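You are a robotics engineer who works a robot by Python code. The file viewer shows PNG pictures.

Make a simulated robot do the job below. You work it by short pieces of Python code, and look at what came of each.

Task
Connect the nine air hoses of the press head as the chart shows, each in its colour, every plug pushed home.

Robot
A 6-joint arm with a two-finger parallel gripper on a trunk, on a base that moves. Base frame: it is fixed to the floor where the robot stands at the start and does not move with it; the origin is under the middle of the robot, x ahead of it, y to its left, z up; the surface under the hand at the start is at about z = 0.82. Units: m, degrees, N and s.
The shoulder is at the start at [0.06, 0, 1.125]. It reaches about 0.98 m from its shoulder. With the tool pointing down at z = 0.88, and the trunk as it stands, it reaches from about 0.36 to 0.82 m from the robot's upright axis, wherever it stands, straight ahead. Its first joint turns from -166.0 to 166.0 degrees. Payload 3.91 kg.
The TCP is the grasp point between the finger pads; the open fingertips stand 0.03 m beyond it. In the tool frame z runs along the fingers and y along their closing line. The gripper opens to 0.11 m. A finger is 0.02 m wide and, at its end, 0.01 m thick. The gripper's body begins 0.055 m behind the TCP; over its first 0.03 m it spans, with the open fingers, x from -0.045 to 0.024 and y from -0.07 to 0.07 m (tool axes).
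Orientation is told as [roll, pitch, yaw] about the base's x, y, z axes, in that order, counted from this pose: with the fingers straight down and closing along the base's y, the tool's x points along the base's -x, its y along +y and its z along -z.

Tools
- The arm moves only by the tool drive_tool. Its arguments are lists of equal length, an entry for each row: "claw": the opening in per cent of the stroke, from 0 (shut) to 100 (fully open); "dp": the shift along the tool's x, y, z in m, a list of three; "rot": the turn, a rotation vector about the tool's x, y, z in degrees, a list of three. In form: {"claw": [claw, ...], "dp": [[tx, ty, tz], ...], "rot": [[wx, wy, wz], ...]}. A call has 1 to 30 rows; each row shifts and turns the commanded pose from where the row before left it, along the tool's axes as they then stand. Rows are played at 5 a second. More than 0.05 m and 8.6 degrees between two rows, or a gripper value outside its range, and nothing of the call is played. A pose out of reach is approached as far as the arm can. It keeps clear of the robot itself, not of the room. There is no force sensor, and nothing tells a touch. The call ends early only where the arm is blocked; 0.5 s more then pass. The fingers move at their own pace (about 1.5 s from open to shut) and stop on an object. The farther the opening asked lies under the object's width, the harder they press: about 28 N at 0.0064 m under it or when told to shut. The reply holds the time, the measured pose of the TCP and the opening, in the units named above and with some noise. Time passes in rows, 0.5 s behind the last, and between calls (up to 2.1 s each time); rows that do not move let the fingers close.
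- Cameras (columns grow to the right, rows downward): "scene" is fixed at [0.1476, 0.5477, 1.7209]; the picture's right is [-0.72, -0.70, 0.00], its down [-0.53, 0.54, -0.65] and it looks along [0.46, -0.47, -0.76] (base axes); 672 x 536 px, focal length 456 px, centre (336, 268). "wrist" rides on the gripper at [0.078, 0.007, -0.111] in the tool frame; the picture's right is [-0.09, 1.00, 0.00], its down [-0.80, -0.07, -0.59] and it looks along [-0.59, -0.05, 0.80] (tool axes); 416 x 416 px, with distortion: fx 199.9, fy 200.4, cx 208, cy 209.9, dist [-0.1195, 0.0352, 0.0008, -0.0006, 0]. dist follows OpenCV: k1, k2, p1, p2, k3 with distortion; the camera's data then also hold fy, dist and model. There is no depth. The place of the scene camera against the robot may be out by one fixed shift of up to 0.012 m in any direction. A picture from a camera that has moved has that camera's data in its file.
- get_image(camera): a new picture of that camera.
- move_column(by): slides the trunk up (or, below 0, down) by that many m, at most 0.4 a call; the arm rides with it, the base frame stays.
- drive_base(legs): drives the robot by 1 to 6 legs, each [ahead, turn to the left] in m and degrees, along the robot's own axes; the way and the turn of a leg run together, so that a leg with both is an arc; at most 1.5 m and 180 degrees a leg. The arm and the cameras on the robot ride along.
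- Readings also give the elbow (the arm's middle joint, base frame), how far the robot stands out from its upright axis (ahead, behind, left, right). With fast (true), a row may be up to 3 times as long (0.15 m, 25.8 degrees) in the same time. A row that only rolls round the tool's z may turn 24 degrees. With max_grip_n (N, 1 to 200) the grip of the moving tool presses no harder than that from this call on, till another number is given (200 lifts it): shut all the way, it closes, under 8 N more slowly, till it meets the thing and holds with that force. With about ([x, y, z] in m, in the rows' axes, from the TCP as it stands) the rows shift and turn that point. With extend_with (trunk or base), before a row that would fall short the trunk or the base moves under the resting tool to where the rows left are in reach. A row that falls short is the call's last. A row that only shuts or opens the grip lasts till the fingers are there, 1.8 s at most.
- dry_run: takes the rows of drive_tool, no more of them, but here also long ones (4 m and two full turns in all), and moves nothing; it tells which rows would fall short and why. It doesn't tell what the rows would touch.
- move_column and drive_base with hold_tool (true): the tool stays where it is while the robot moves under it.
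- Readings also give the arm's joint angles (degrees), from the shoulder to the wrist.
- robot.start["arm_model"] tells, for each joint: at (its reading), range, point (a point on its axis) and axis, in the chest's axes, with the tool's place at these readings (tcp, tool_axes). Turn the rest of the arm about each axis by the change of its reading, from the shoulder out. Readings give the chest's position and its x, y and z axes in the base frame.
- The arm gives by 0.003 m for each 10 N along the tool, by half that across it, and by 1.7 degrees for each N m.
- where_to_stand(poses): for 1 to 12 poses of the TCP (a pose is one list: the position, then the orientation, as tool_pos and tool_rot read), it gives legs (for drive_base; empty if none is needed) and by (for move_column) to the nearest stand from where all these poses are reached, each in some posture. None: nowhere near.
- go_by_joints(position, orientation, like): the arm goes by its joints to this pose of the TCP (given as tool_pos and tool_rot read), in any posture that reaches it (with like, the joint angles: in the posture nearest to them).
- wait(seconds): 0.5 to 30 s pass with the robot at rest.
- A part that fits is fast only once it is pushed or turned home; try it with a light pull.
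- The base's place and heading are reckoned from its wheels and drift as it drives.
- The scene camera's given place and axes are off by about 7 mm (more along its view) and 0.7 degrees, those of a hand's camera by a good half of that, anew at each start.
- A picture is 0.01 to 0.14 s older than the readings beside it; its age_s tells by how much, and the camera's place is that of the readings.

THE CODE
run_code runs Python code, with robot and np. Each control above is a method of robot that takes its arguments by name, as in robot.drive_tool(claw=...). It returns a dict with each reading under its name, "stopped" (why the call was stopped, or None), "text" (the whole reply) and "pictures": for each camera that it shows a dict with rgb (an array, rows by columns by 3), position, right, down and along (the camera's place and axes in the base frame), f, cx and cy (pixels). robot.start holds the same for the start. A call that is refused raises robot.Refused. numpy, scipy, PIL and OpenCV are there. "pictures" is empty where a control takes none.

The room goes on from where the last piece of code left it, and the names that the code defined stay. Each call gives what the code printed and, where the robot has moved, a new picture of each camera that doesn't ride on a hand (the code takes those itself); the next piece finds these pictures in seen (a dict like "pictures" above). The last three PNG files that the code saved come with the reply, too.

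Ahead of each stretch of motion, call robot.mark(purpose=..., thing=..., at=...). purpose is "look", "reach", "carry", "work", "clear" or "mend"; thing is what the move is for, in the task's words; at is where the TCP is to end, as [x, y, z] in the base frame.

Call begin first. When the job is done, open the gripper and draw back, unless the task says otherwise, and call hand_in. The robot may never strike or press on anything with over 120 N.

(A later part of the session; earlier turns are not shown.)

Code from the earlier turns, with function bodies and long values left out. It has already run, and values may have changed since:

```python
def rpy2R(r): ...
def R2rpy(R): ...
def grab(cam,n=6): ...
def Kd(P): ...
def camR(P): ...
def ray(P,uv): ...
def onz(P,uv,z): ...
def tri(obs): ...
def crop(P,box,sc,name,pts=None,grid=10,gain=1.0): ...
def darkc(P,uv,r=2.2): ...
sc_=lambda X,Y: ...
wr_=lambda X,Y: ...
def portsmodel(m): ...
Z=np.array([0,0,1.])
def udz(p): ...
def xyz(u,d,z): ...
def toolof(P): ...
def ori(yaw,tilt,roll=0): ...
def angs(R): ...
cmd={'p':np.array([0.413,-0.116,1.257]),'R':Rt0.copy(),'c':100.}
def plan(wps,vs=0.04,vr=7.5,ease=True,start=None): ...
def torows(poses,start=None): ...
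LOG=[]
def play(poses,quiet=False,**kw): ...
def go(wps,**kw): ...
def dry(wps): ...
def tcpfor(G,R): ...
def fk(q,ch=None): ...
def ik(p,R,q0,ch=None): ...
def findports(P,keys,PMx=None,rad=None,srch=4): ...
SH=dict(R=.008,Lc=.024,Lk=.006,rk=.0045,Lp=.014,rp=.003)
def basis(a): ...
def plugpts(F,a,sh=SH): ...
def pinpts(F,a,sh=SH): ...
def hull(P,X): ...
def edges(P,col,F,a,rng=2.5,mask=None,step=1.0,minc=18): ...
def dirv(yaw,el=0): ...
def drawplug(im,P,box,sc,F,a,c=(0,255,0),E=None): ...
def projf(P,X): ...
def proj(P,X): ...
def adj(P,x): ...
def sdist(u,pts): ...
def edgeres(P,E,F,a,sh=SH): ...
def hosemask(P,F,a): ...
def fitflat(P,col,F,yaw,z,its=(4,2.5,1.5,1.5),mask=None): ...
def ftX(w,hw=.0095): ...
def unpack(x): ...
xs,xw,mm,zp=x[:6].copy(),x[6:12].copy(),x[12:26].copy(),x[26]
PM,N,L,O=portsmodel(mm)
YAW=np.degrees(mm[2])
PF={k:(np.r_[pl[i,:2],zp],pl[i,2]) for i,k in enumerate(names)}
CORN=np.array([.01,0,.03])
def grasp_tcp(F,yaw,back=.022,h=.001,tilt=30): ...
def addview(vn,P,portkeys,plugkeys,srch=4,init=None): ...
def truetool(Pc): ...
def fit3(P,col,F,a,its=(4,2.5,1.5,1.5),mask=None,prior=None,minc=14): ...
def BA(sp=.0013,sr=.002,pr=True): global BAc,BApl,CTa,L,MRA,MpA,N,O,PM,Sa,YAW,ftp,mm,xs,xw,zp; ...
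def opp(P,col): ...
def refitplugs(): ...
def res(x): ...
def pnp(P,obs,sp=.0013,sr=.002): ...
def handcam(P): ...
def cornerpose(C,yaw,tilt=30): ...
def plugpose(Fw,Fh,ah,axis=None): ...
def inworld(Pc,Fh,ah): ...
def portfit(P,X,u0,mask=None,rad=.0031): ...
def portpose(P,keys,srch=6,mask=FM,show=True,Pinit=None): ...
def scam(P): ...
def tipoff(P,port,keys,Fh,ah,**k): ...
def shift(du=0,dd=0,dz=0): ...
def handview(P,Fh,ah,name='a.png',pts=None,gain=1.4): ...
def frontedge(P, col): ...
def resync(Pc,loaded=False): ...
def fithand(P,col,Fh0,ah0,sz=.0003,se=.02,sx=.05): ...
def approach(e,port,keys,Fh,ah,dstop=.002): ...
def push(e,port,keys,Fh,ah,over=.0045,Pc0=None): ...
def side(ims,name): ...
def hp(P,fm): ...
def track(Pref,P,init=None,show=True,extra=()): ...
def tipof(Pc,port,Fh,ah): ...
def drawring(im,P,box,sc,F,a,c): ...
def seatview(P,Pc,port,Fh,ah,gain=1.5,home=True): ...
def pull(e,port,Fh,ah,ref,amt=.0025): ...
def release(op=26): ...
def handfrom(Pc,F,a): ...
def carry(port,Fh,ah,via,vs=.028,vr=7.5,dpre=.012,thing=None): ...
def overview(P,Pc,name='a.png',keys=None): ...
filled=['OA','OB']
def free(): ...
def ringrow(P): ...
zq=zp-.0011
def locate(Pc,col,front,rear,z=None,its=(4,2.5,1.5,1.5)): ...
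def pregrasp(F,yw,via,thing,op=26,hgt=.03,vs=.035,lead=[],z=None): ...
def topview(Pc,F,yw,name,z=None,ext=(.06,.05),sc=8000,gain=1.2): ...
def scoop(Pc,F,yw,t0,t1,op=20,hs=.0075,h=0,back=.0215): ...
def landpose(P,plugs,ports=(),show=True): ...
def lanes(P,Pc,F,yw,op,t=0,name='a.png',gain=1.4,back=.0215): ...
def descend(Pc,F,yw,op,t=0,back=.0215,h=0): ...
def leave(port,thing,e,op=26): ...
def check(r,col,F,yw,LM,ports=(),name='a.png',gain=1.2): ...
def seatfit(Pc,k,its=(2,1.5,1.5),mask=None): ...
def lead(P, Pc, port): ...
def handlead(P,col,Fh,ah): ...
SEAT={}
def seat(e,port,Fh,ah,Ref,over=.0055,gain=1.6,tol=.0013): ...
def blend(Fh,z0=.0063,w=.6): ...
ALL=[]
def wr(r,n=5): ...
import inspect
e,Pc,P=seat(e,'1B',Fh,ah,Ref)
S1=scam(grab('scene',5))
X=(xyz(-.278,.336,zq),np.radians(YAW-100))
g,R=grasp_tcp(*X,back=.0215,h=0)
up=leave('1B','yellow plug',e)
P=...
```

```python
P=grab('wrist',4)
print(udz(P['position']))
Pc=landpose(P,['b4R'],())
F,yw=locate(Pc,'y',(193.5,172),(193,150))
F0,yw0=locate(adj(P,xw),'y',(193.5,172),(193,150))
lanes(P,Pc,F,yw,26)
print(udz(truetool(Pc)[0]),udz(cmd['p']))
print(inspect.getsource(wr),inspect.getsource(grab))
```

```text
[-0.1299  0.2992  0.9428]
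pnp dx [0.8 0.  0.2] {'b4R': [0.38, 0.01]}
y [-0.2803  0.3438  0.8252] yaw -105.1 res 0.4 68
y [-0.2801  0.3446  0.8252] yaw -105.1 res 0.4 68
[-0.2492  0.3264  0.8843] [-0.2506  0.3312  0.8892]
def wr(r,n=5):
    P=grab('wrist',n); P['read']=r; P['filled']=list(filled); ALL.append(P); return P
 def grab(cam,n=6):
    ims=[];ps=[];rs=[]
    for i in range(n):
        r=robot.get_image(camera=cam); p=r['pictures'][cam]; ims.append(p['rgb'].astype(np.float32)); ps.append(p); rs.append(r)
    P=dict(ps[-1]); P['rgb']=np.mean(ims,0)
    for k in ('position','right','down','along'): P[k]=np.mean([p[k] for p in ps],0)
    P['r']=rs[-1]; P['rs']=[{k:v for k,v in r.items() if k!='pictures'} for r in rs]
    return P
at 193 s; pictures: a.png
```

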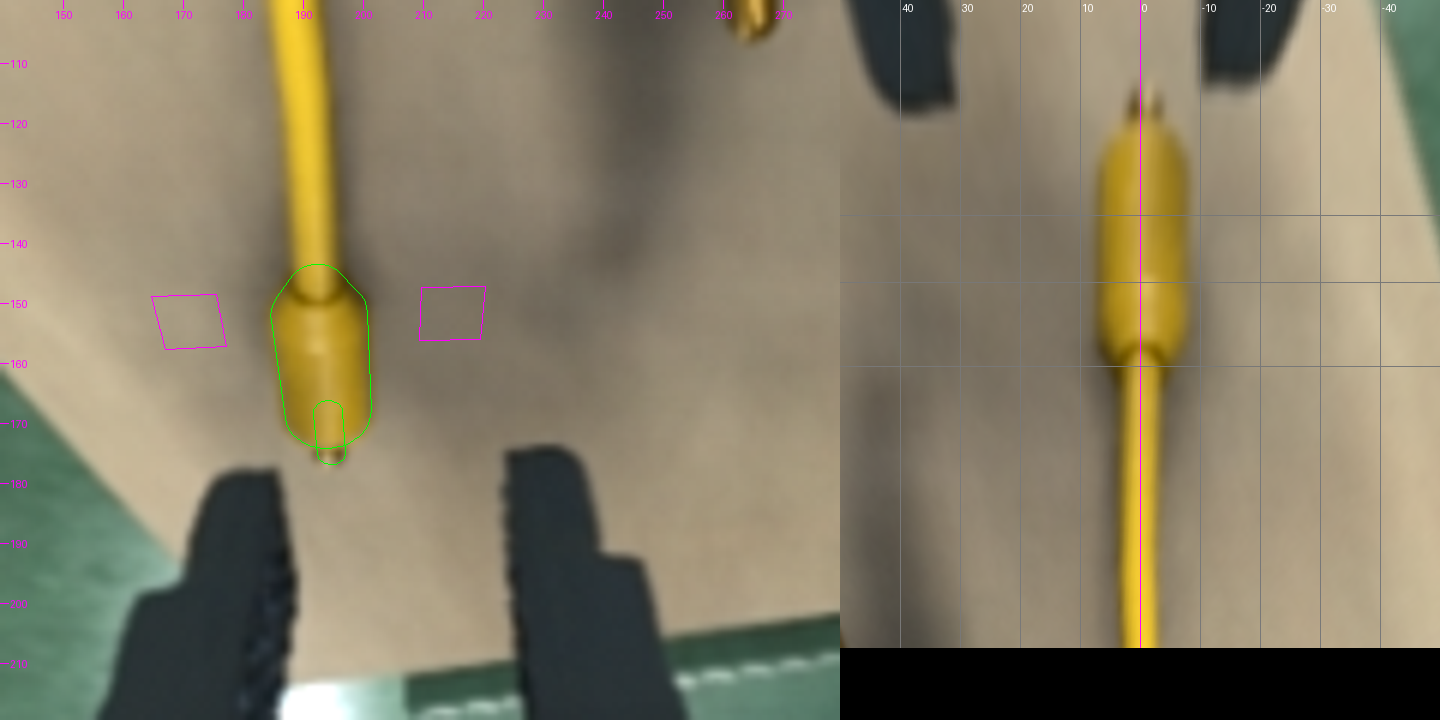

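```python
pt,Rt=truetool(Pc)
print(angs(Rt),angs(cmd['R']),[np.round(angs(rpy2R(r_['tool_rot'])),2) for r_ in P['rs']])
for c_,r_ in LOG[-14:]:
    print(r_['time_s'],np.round((np.array(r_['tool_pos'])-c_['p'])*1e3,1),np.round(angs(rpy2R(r_['tool_rot']))-angs(c_['R']),2))
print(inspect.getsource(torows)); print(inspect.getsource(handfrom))
```

```text
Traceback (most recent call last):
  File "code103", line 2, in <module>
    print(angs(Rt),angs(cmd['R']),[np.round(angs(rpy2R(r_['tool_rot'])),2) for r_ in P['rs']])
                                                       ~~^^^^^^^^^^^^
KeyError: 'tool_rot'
at 193 s; pictures: none, as the robot has not moved
```

```python
print(angs(Rt),angs(cmd['R']))
for c_,r_ in LOG[-14:]:
    print(r_['time_s'],np.round((np.array(r_['tool_pos'])-c_['p'])*1e3,1),np.round(angs(rpy2R(r_['tool_rot']))-angs(c_['R']),2))
```

```text
[-93.4778  29.3115   0.1848] [-93.4361  30.       0.    ]
173.4 [-4.4  2.4 -2. ] [ 0.18 -0.53  0.43]
173.9 [-5.9  2.3 -2.1] [ 0.13 -0.83  0.52]
174.5 [ 3.5  2.5 -3.5] [0.24 0.47 0.34]
175.1 [ 0.6  1.2 -3. ] [ 0.19 -0.03  0.43]
178.8 [-0.3 -0.4 -0.9] [0.04 0.4  0.  ]
180.2 [ 0.7 -1.1  1.9] [0.19 0.4  0.  ]
184.3 [-1.2 -1.3  1.1] [0.14 0.   0.35]
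185.1 [-2.2 -0.8  1.6] [0.14 0.   0.35]
186.5 [-5.6 -1.2  2. ] [ 0.23 -0.7   0.35]
186.8 [-6.8 -1.4  1.8] [ 0.23 -0.7   0.35]
187.2 [-7.4 -1.1  1.8] [ 0.23 -1.2   0.35]
188.1 [2.1 0.1 1.7] [-0.01  0.3   0.26]
188.7 [-1.6  2.   1.4] [-0.01  0.3   0.26]
192.6 [ 3.7 -0.3 -3.9] [-0.07 -0.7   0.17]
at 193 s; pictures: none, as the robot has not moved
```

```python
cmd['p']=pt
g,R=grasp_tcp(F,yw,back=.022,h=0)
robot.mark(purpose="reach",thing="free plug of the last yellow hose",at=[float(v) for v in g])
r=play([((pt+g+Z*.016)/2,R,26),(g+Z*.016,R,26)])
P=wr(r); Pc=landpose(P,['b4R'],())
f=fitflat(Pc,'y',F,yw,zq,its=(5,4,2.5,1.5,1.5)); print(udz(f[0]),np.degrees(f[1])-YAW,f[3],len(f[2]))
print(((truetool(Pc)[0]-cmd['p'])*1e3).round(1))
lanes(P,Pc,f[0],f[1],26)
```

```text
t 193.4 pos [0.4612, -0.2157, 0.8655] err mm [-1.7  0.2  0.3] rot err [-0.17 -0.6   0.17] grip 0.0284 J [15.6, 15.8, 0.0, 119.6, -40.6, 48.4, 111.7] chest [0.0019, -0.0007, 0.9064]
pnp dx [1.5 0.2 0.2] {'b4R': [0.7, -0.09]}
[-0.2814  0.3451  0.8252] -105.80329135913631 0.3157177958242946 70
[-0.2  2.1  0.5]
at 193 s; pictures: scene, a.png
```

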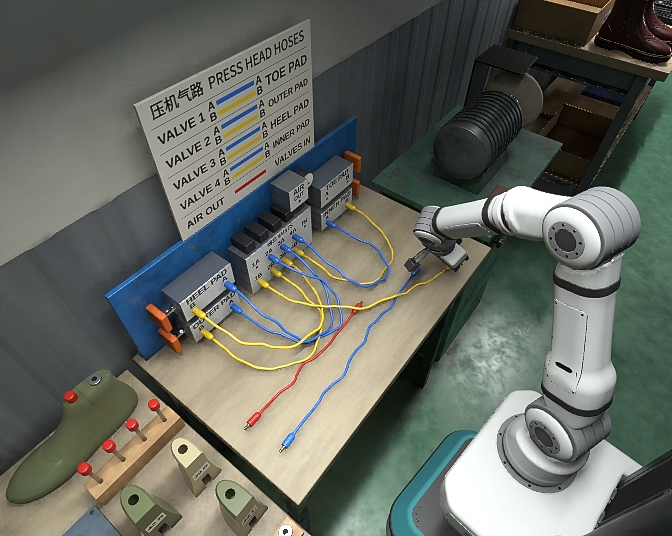

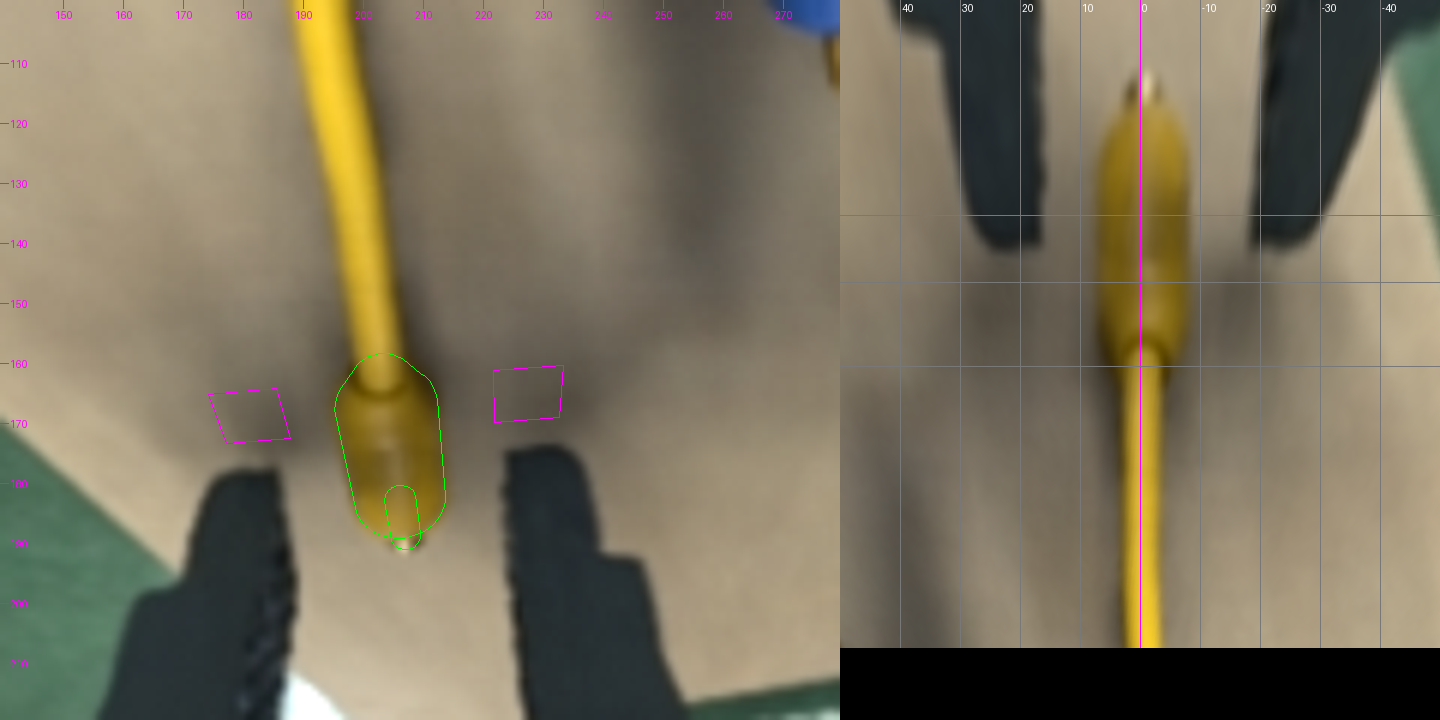

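```python
F,yw=f[0],f[1]
r=descend(Pc,F,yw,26,back=.022)
P=wr(r); Pc=landpose(P,['b4R'],()); Fh,ah=handfrom(Pc,F,dirv(yw)); print(Fh); Fh=blend(Fh); print(Fh,handlead(P,'y',Fh,ah))
side([seatview(P,None,None,Fh,ah,1.6,home=False)],'a.png')
```

```text
t 195.0 pos [0.4604, -0.2207, 0.8501] err mm [-1.6 -3.6  0.9] rot err [ 0.14 -0.6   0.17] grip 0.0138 J [16.1, 17.4, 0.0, 120.0, -41.8, 47.0, 113.5] chest [0.0017, -0.0006, 0.9064]
pnp dx [1.6 0.2 0.3] {'b4R': [0.84, -0.02]}
true-cmd [ 0.3 -1.3  0.8] in hand [21.  -0.6  6.6] [0.  0.7]
[0.021  0.0003 0.0066]
[0.0213 0.0003 0.0064] -1.0
at 195 s; pictures: scene, a.png
```

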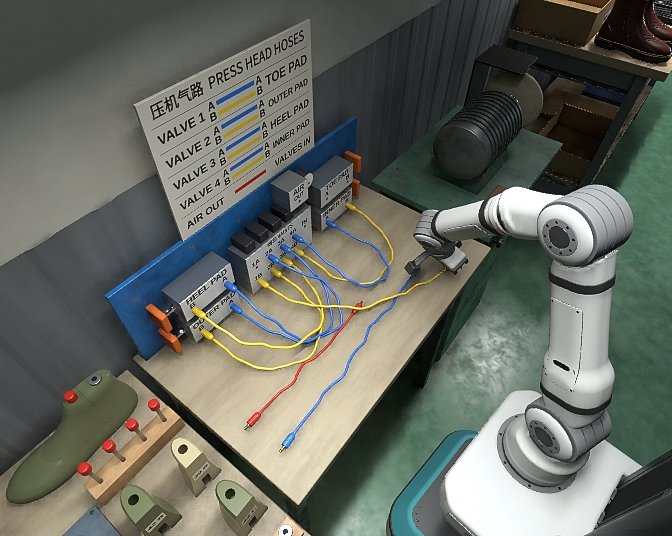

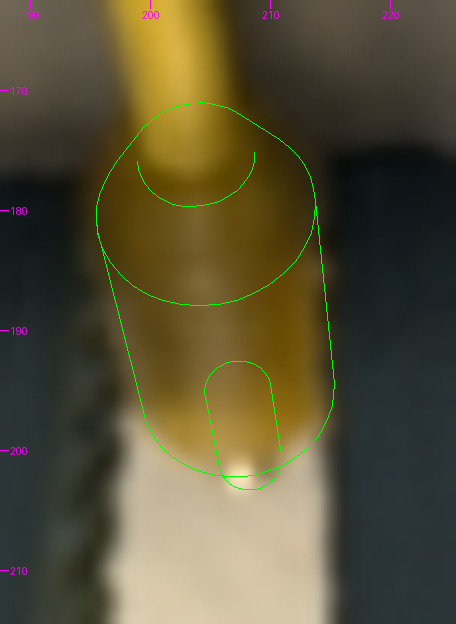

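```python
print(SH, CORN)
f2=fitflat(Pc,'y',F,yw,zq,its=(2.5,1.5,1.5)); print(udz(f2[0]),udz(F),np.degrees(f2[1])-YAW,f2[3],len(f2[2]))
Pg=P
Pold=[Q for Q in ALL if 'read' in Q and abs(Q['read']['time_s']-180.2)<.2]
ims=[crop(Q,(180,160,232,215),11,None,gain=1.8) for Q in Pold[:1]+[P]]
side(ims,'b.png')
```

```text
{'R': 0.007, 'Lc': 0.024, 'Lk': 0.006, 'rk': 0.004, 'Lp': 0.013, 'rp': 0.0024} [0.01 0.   0.03]
[-0.2797  0.3431  0.8252] [-0.2814  0.3451  0.8252] -103.82374413264115 0.5469793936793756 72
at 195 s; pictures: b.png
```

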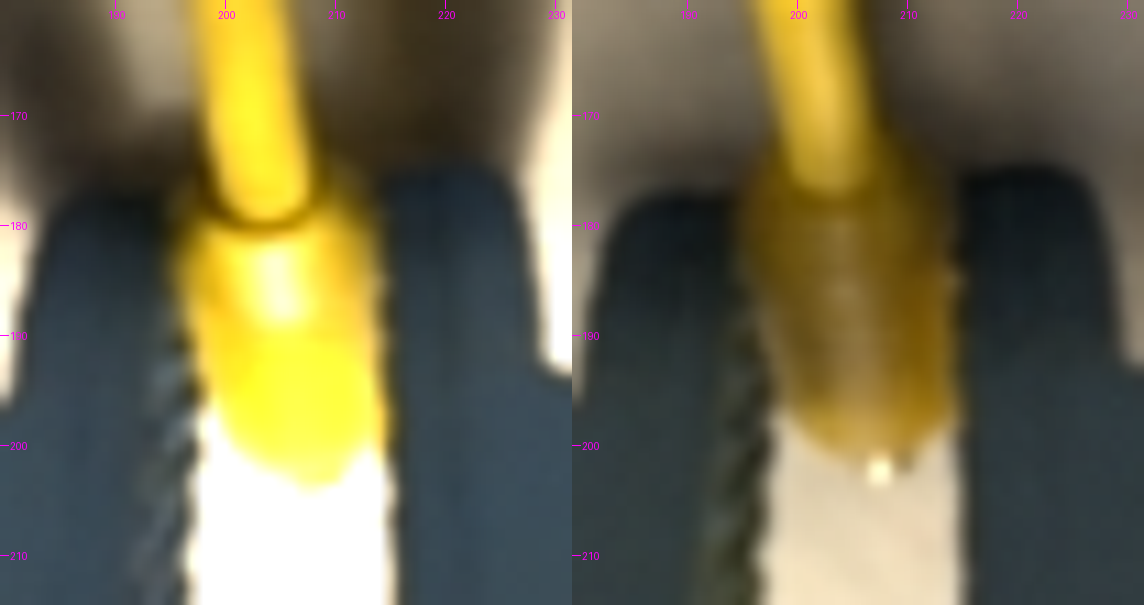

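```python
Fh=np.array([.0202,.0003,.0061]); print(handlead(P,'y',Fh,ah))
cmd['p']=truetool(Pc)[0]-Z*.0005
P=carry('TB',Fh,ah,[(-.245,.322,.865,-97),(-.225,.24,.925,-62),(-.245,.135,.942,-20),(-.268,.07,.933,-2)],thing="yellow hose plug",vs=.033)
e,Pc=tipoff(P,'TB',free(),Fh,ah); Ref=Pc
crop(P,(0,0,416,330),3.0,'a.png',grid=20,pts=proj(Pc,np.array([PM[k] for k in Pc['ob']])))
print(handlead(P,'y',Fh,ah))
```

```text
-0.2
t 198.9 pos [0.7492, -0.202, 0.9626] err mm [ 1.  -1.4  1.4] rot err [-0.27  0.3   0.52] grip 0.0138 J [20.1, 35.1, 0.0, 71.6, 17.8, 47.9, -35.3] chest [0.0018, -0.0007, 0.9064]
pnp dx [ 0.6  0.  -0.1] {'IN': [-0.0, -0.01], 'TA': [-0.01, -0.03], 'TB': [0.01, 0.05]}
tip-port u,d,z mm [-2.2  11.96  0.85] axis [-0.2  0.2]
0.2
at 199 s; pictures: scene, a.png
```

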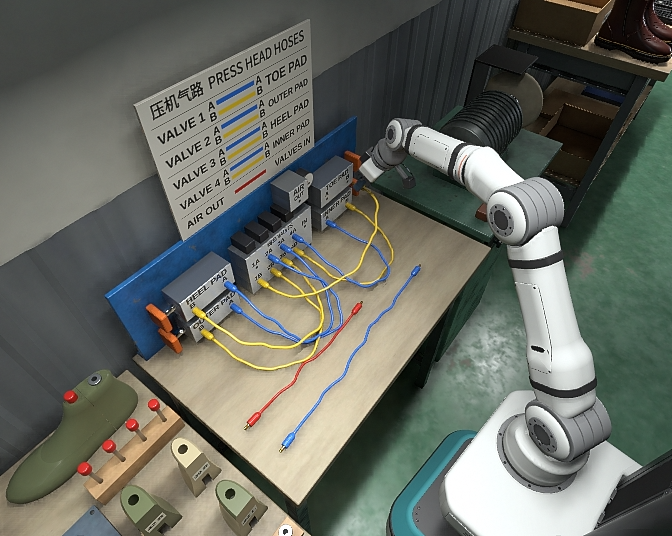

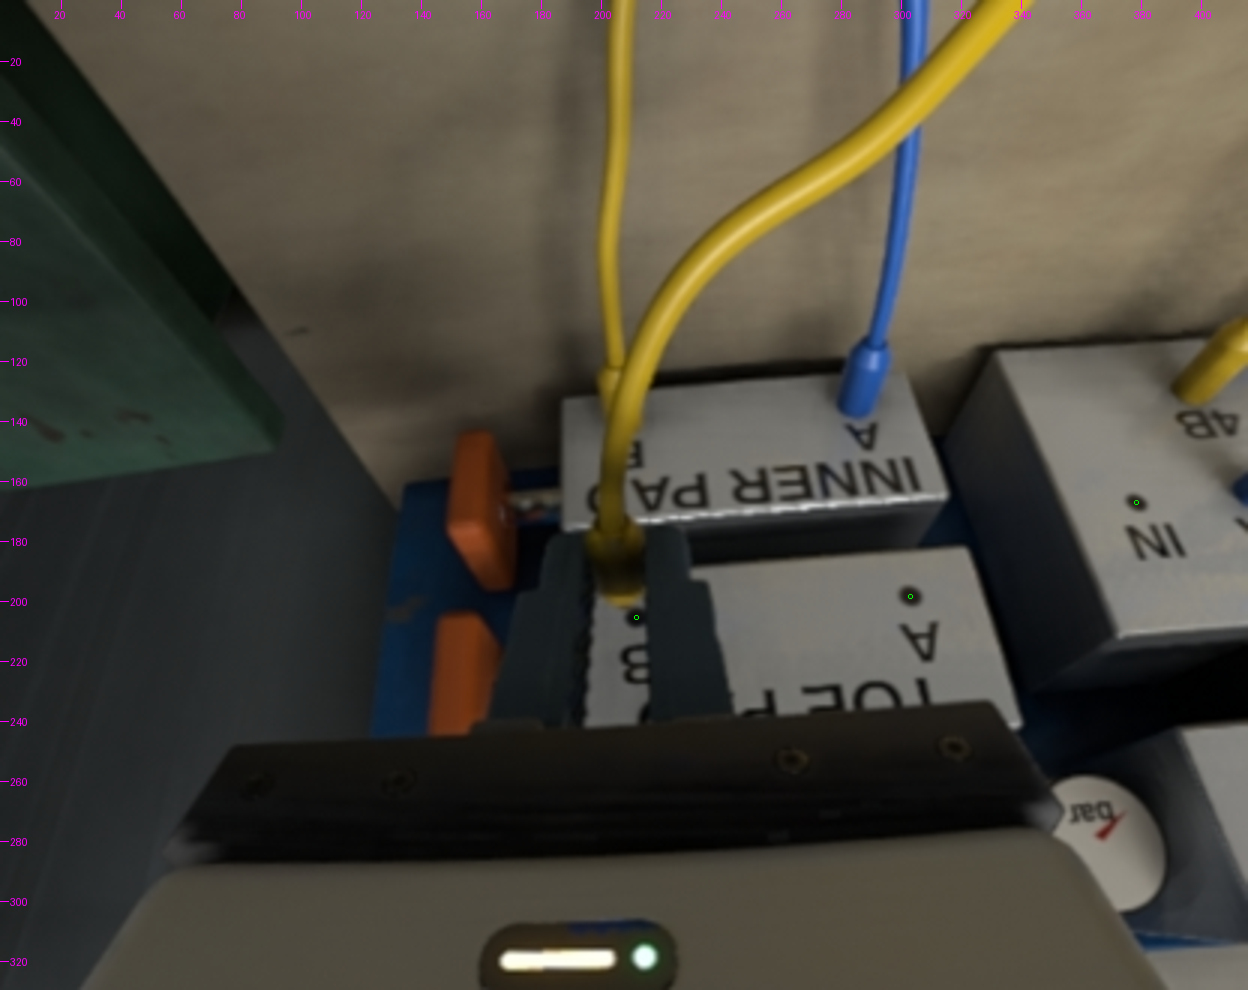

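```python
RefTB=Ref
e,Pc,P=seat(e,'TB',Fh,ah,Ref)
```

```text
tip-port u,d,z mm [0.93 4.54 0.32] axis [0.2 0.2]
tip-port u,d,z mm [  0.44 -13.91  -0.19] axis [ 0.5 -0.6]
pushed: commanded d -18.5 measured -13.9 lead px 0.7 grip 0.0138
tip-port u,d,z mm [  0.47 -14.52  -0.18] axis [ 0.5 -0.6]
pressed on: gained mm 0.61 lead px 1.0
tip-port u,d,z mm [  0.46 -14.51  -0.18] axis [ 0.4 -0.7]
pressed on: gained mm -0.01 lead px 1.1
track dx [ 1.1 -0.8 -0.3] rms 0.018 {'4B': 238, 'IN': 1480, 'IA': 905, 'IB': 160, 'TA': 1720, 'TB': 126}
tip-port u,d,z mm [  0.44 -14.46  -0.07] axis [0.4 0.6]
pulled: commanded d -11.5 measured -14.5 grip 0.0138 chest [0.0018, -0.0, 0.9061]
seated and held: True
at 203 s; pictures: scene, a.png
```

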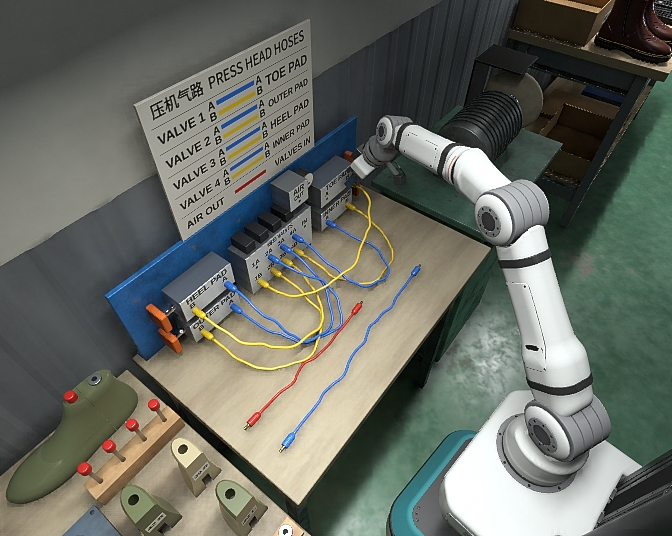

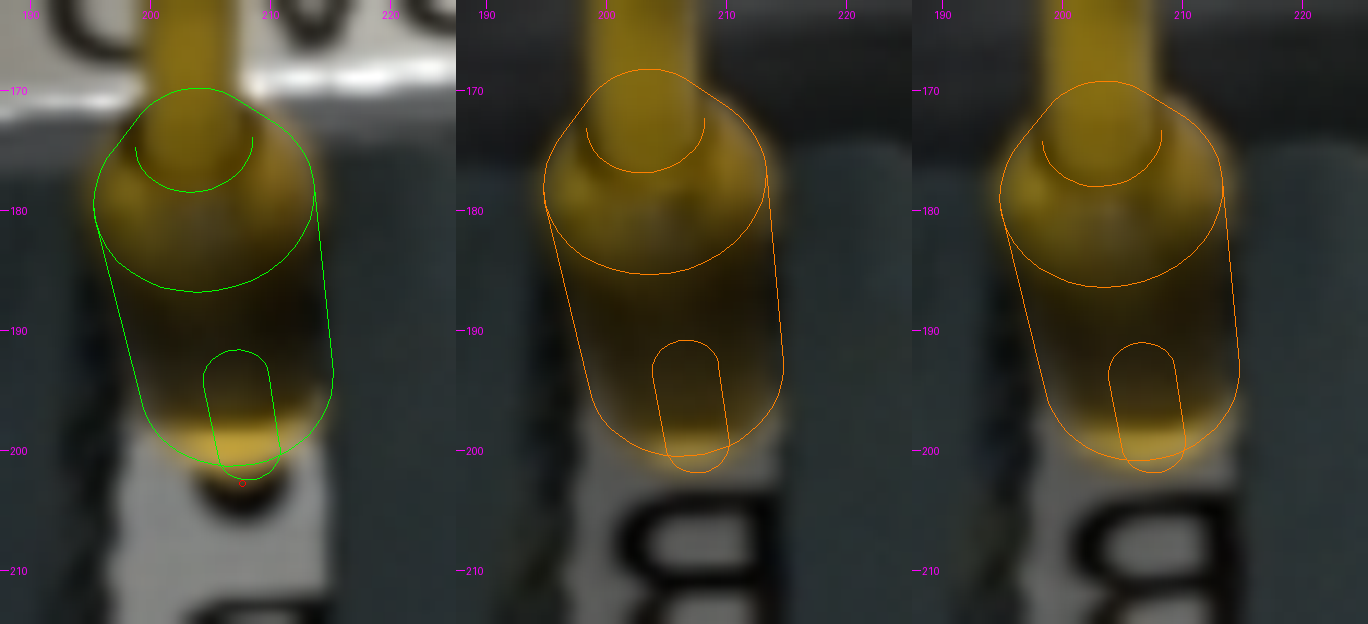

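```python
filled.append('TB')
S1=scam(grab('scene',5))
X=PF['b4R'][0],PF['b4R'][1]
fs=fitflat(S1,'b',*X,zq,its=(2,1.5,1.5)); print(udz(fs[0]),np.degrees(fs[1])-YAW,udz(X[0]),np.degrees(X[1])-YAW)
up=leave('TB','yellow plug',e)
P=pregrasp(*X,[(-.265,.085,.975,-6),(-.225,.19,.95,-52)],"right plug of the last blue hose",op=26,hgt=.02,lead=[(up,cmd['R'],26)],vs=.04)
Pc=adj(P,xw); Pc['dx']=np.zeros(3)
f=fitflat(Pc,'b',*X,zq,its=(6,5,4,2.5,1.5,1.5)); print(udz(f[0]),np.degrees(f[1])-YAW,f[3],len(f[2]))
print(((truetool(Pc)[0]-cmd['p'])*1e3).round(1),angs(truetool(Pc)[1])-angs(cmd['R']))
lanes(P,Pc,f[0],f[1],26)
```

```text
[-0.2125  0.2753  0.8252] -87.06953364287901 [-0.2119  0.2756  0.8263] -87.60419866164209
t 207.5 pos [0.5126, -0.1418, 0.869] err mm [-1.7 -1.2 -1.3] rot err [ 0.09 -0.3   0.26] grip 0.0285 J [5.5, 16.2, 0.0, 118.1, -41.9, 45.8, 105.5] chest [0.0007, 0.0003, 0.906]
[-0.2137  0.2769  0.8252] -87.16482370355348 0.18218213953999873 71
[-1.2 -1.  -1.2] [-0.0504 -0.4066  0.1963]
at 207 s; pictures: scene, a.png
```

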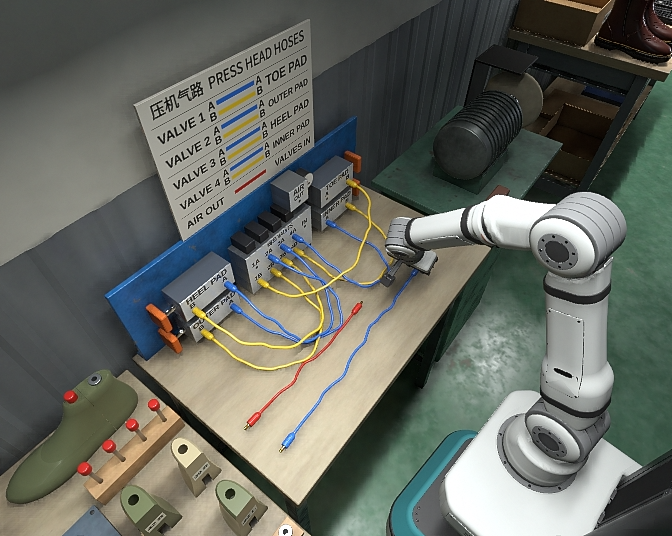

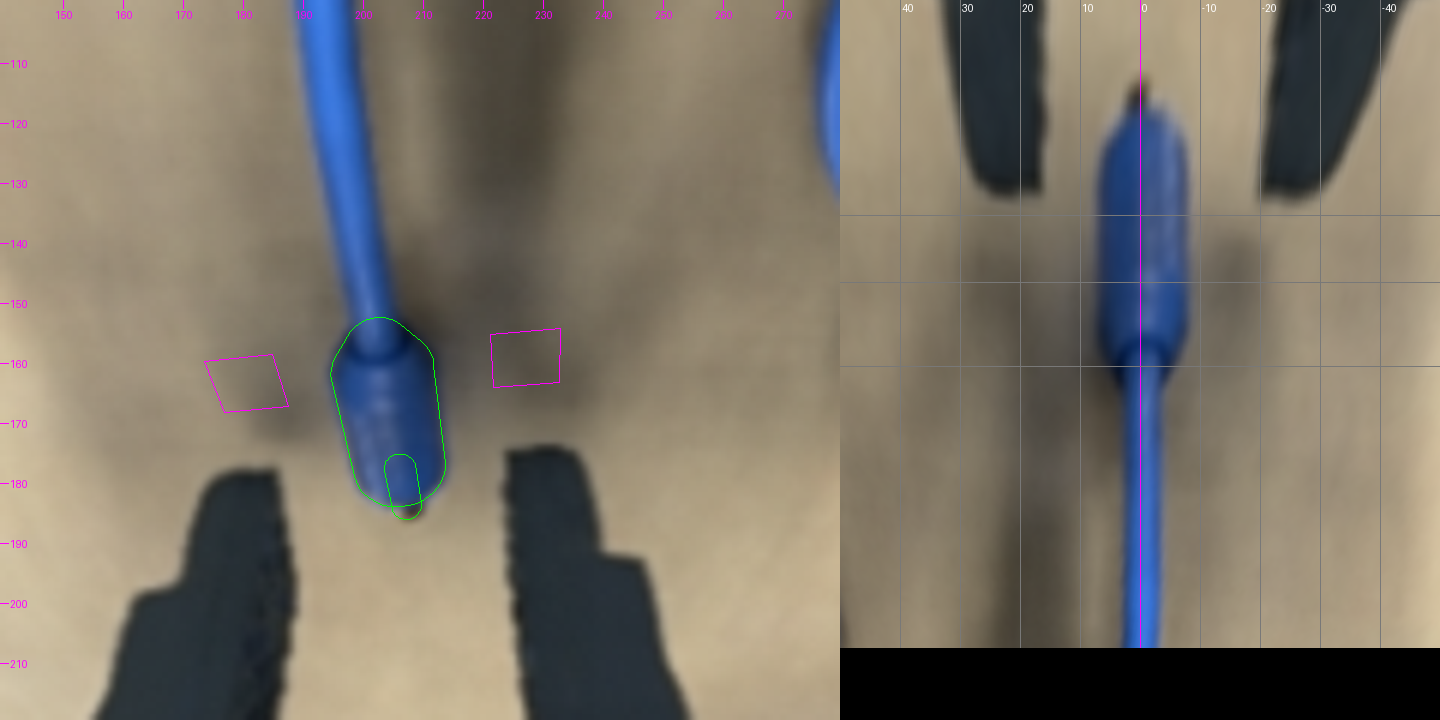

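```python
F,yw=f[0],f[1]
r=descend(Pc,F,yw,26,back=.0228)
P=wr(r); Pc=adj(P,xw); Pc['dx']=np.zeros(3); Fh,ah=handfrom(Pc,F,dirv(yw)); print(Fh); Fh=blend(Fh); print(Fh,handlead(P,'b',Fh,ah))
side([seatview(P,None,None,Fh,ah,1.6,home=False)],'a.png')
```

```text
t 209.1 pos [0.5134, -0.1397, 0.851] err mm [0.7 1.6 1.8] rot err [ 0.1  -0.4   0.17] grip 0.0133 J [5.2, 17.9, 0.0, 119.3, -43.8, 43.6, 108.0] chest [0.0007, 0.0003, 0.906]
true-cmd [-0.1  1.9  2. ] in hand [24.9 -0.3  5.2] [-0.   0.4]
[0.0249 0.0003 0.0052]
[0.0236 0.0003 0.0058] 0.8
at 209 s; pictures: scene, a.png
```

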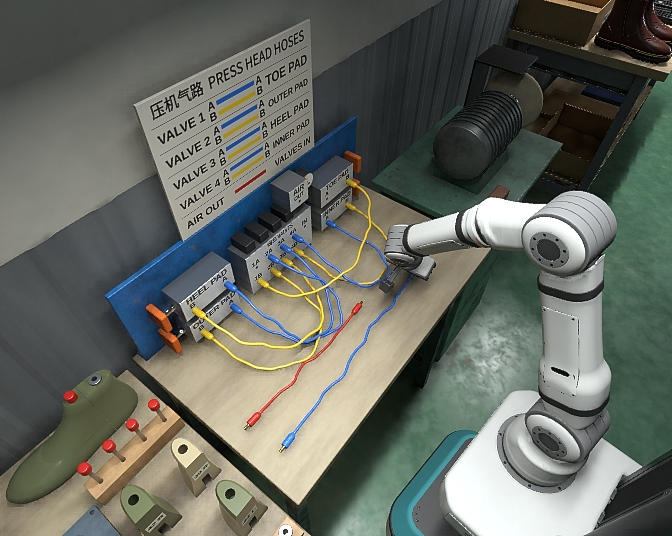

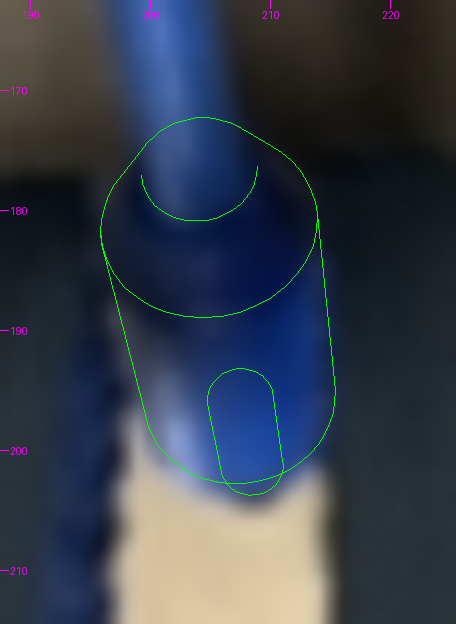

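```python
Fh=np.array([.0240,.0003,.0061]); print(handlead(P,'b',Fh,ah))
cmd['p']=truetool(Pc)[0]-Z*.001
P=carry('TA',Fh,ah,[(-.188,.268,.87,-80),(-.18,.205,.945,-46),(-.18,.125,.958,-12),(-.18,.075,.94,-1)],thing="blue hose plug",vs=.033)
e,Pc=tipoff(P,'TA',free(),Fh,ah); Ref=Pc
crop(P,(0,0,416,330),3.0,'a.png',grid=20,pts=proj(Pc,np.array([PM[k] for k in Pc['ob']])))
print(handlead(P,'b',Fh,ah))
```

```text
0.4
t 212.7 pos [0.7339, -0.1153, 0.9662] err mm [-0.1 -3.6  5.1] rot err [-0.16  0.17  0.17] grip 0.0133 J [12.5, 29.1, 0.0, 81.5, 14.2, 42.0, -27.1] chest [0.001, 0.0003, 0.906]
pnp dx [ 0.3 -0.7  0.9] {'IN': [-0.01, -0.03], 'TA': [0.0, 0.03]}
tip-port u,d,z mm [-3.7  12.87  2.94] axis [-0.3  0.1]
0.3
at 213 s; pictures: scene, a.png
```

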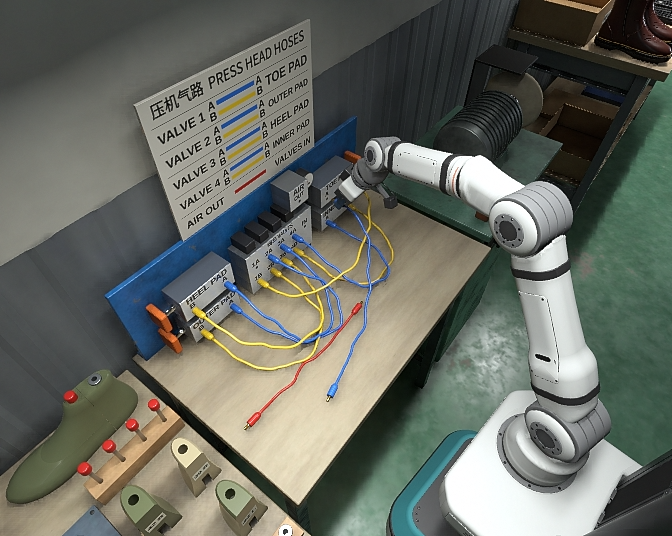

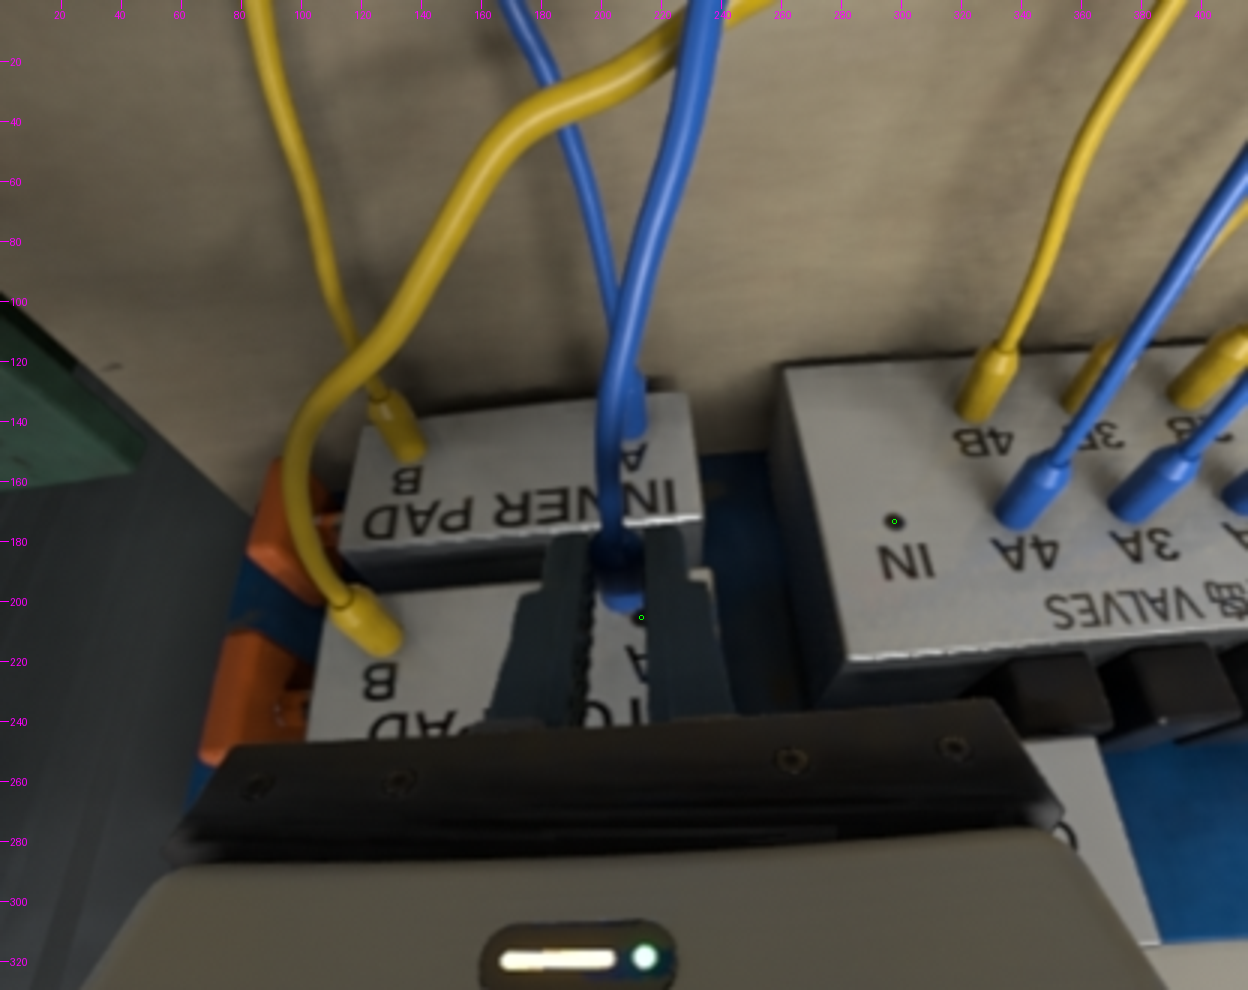

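```python
Q=track(RefTB,P,init=Pc['dx']); e_=tipof(Q,'TA',Fh,ah)
RefTA=Ref
if np.linalg.norm(e_-e)<.0015:
    e,Pc,P=seat(e,'TA',Fh,ah,Ref)
```

```text
track dx [ 1.  -1.5  0.5] rms 0.025 {'4A': 176, '4B': 594, 'IN': 1720, 'IA': 384, 'IB': 344, 'TA': 449, 'TB': 273}
tip-port u,d,z mm [-3.86 12.32  2.59] axis [-0.1  0.1]
tip-port u,d,z mm [ 0.72  3.64 -0.02] axis [-0.3  0.1]
tip-port u,d,z mm [  0.2  -12.47  -0.21] axis [-0.5 -0.6]
pushed: commanded d -18.5 measured -12.5 lead px 0.3 grip 0.0133
tip-port u,d,z mm [  0.18 -12.51  -0.24] axis [-0.5 -0.9]
pressed on: gained mm 0.04 lead px 0.4
track dx [-1.  -0.4  0.6] rms 0.022 {'2B': 128, '3A': 827, '3B': 347, '4A': 988, '4B': 745, 'IN': 1720, 'IA': 311, 'IB': 820, 'TA': 109, 'TB': 913}
tip-port u,d,z mm [  0.18 -12.43   0.01] axis [-0.5  0.2]
pulled: commanded d -9.5 measured -12.4 grip 0.0133 chest [-0.0009, 0.0007, 0.9057]
seated and held: True
at 216 s; pictures: scene, a.png
```

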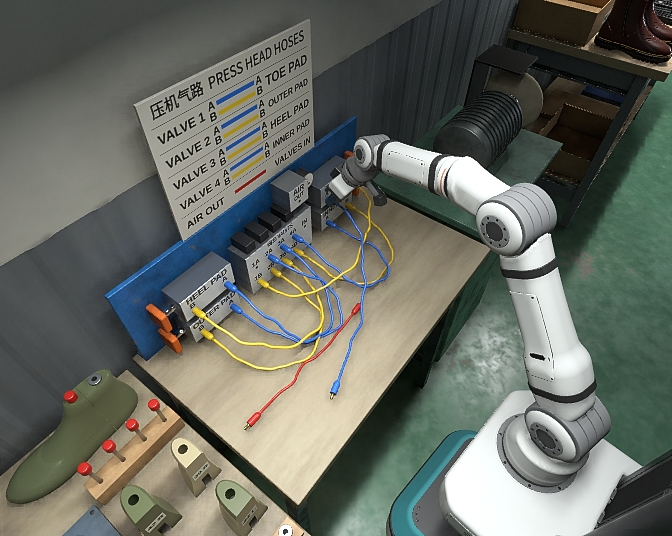

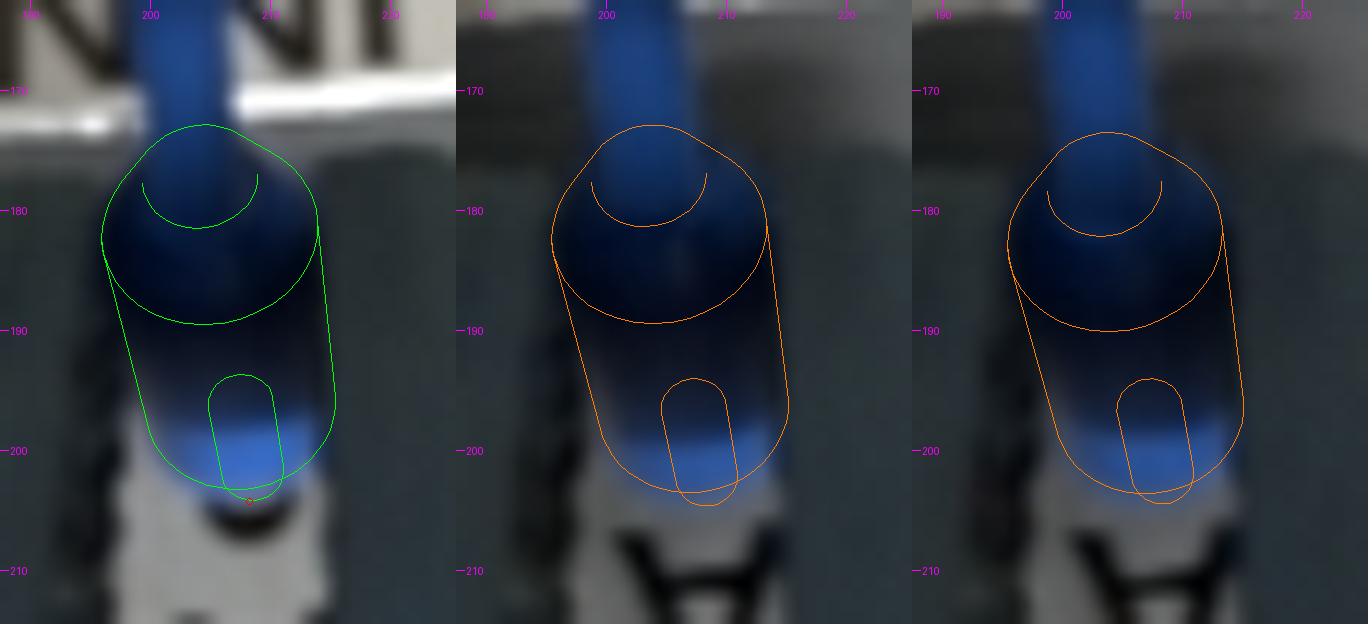

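```python
for k in ['IA','4A','IB','1B','TB','TA']:
    Q,Qc=SEAT[k]; print(k,lead(Q,Qc,k))
Q=track(RefTB,P,init=Pc['dx']); e_=tipof(Q,'TA',Fh,ah); print(lead(P,Q,'TA'))
side([crop(SEAT[k][0],(190,185,225,225),13,None,gain=2.2) for k in ('IA','TA','4A')],'b.png')
S1=scam(grab('scene',5))
crop(S1,(230,270,400,440),6,'s.png',grid=10)
```

```text
IA 0.6
4A 0.3
IB 0.4
1B -0.3
TB 1.1
TA 0.4
track dx [-0.3 -0.9  0.5] rms 0.034 {'4A': 202, '4B': 613, 'IN': 1720, 'IA': 470, 'IB': 366, 'TA': 232, 'TB': 289}
tip-port u,d,z mm [  0.1  -12.93  -0.38] axis [-0.4  0.1]
0.1
at 216 s; pictures: b.png, s.png
```

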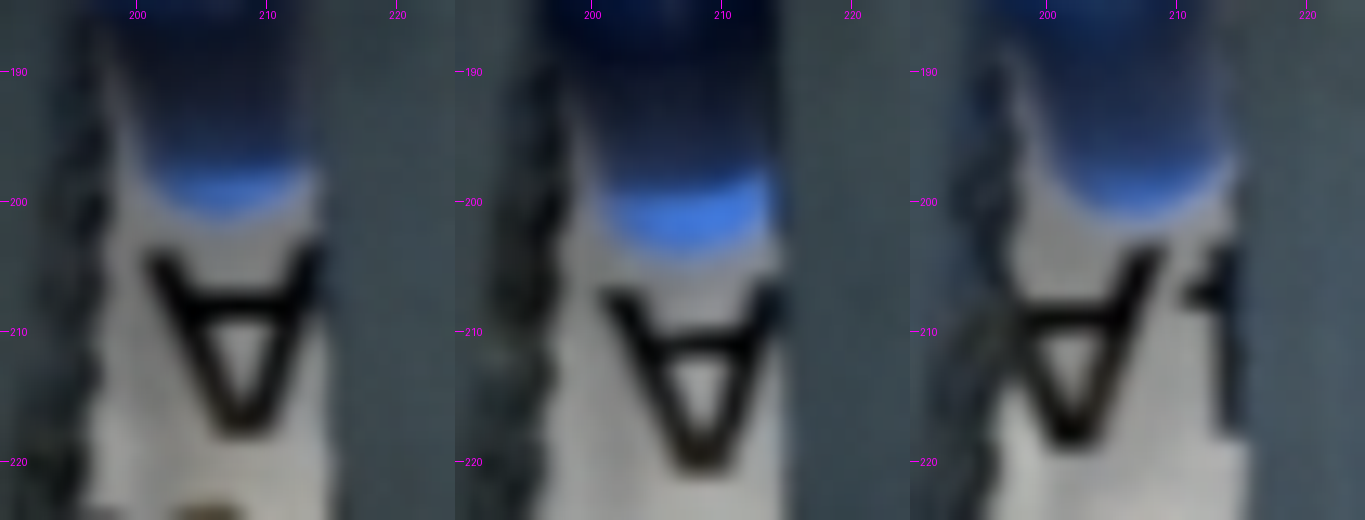

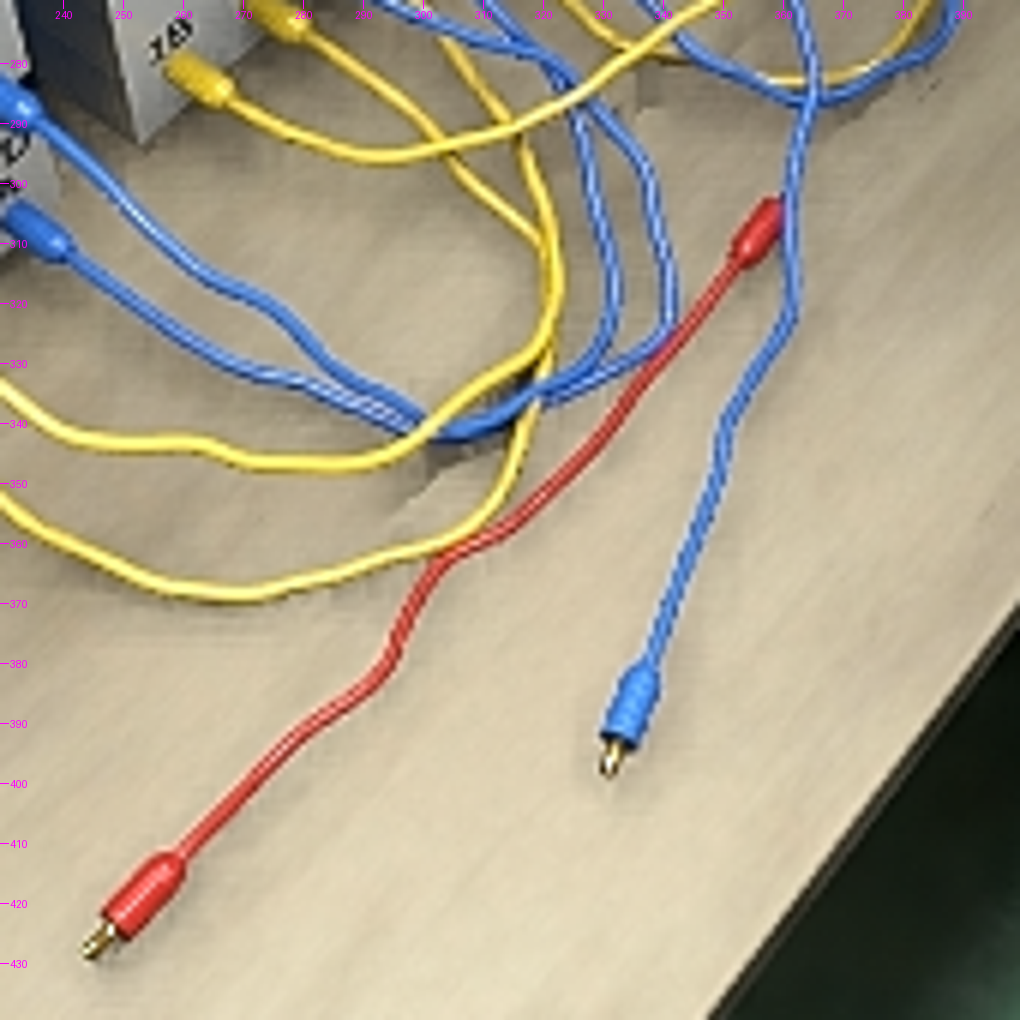

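```python
filled.append('TA')
X=locate(S1,'b',(332.3,392.5),(336.5,381),its=(2,1.5,1.5))
XrL=locate(S1,'r',(249,423),(258.5,413),its=(2,1.5,1.5))
g,R=grasp_tcp(*X,back=.0215,h=0)
dry([(*cornerpose(xyz(-.175,.085,.985),YAW+4),26),(*cornerpose(xyz(0,.22,.965),YAW+62),26),(g+Z*.02,R,26),(g,R,26)])
```

```text
b [0.1969 0.3133 0.8252] yaw 107.2 res 0.24 33
r [0.354  0.2213 0.8252] yaw 89.3 res 0.16 37
every row is in reach
at 216 s; pictures: scene
```

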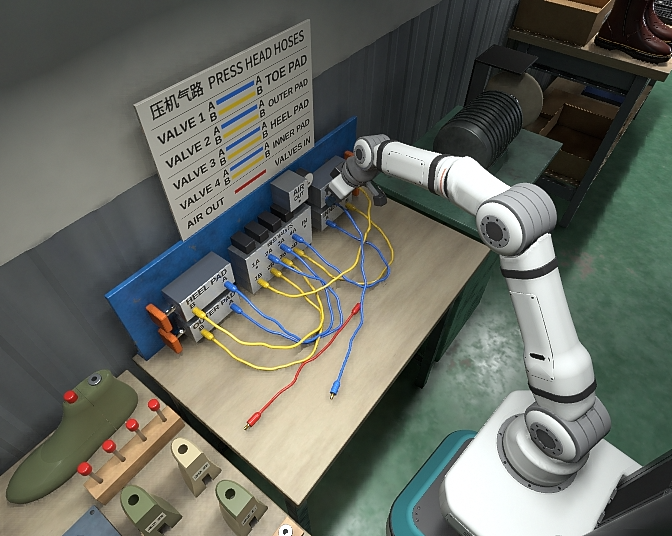

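```python
up=leave('TA','blue plug',e)
P=pregrasp(*X,[(-.168,.09,.975,5),(0.01,.225,.955,62)],"free plug of the last blue hose",op=26,hgt=.02,lead=[(up,cmd['R'],26)],vs=.04)
Pc=landpose(P,['rL'],())
f=fitflat(Pc,'b',*X,zq,its=(6,5,4,2.5,1.5,1.5)); print(udz(f[0]),np.degrees(f[1])-YAW,f[3],len(f[2]))
print(((truetool(Pc)[0]-cmd['p'])*1e3).round(1),angs(truetool(Pc)[1])-angs(cmd['R']))
lanes(P,Pc,f[0],f[1],26)
```

```text
t 220.9 pos [0.4476, 0.2105, 0.8702] err mm [2.  2.3 1. ] rot err [ 0.02  0.1  -0.17] grip 0.0283 J [-15.1, 16.8, 0.0, 117.3, 36.5, 56.6, -122.2] chest [-0.0012, 0.0009, 0.9057]
pnp dx [ 0.9 -0.2 -0.5] {'rL': [-0.34, -0.26]}
[0.2016 0.3156 0.8252] 106.97594859877432 0.2683599227071477 69
[2.4 1.9 0.3] [-0.0852  0.105  -0.2343]
at 221 s; pictures: scene, a.png
```

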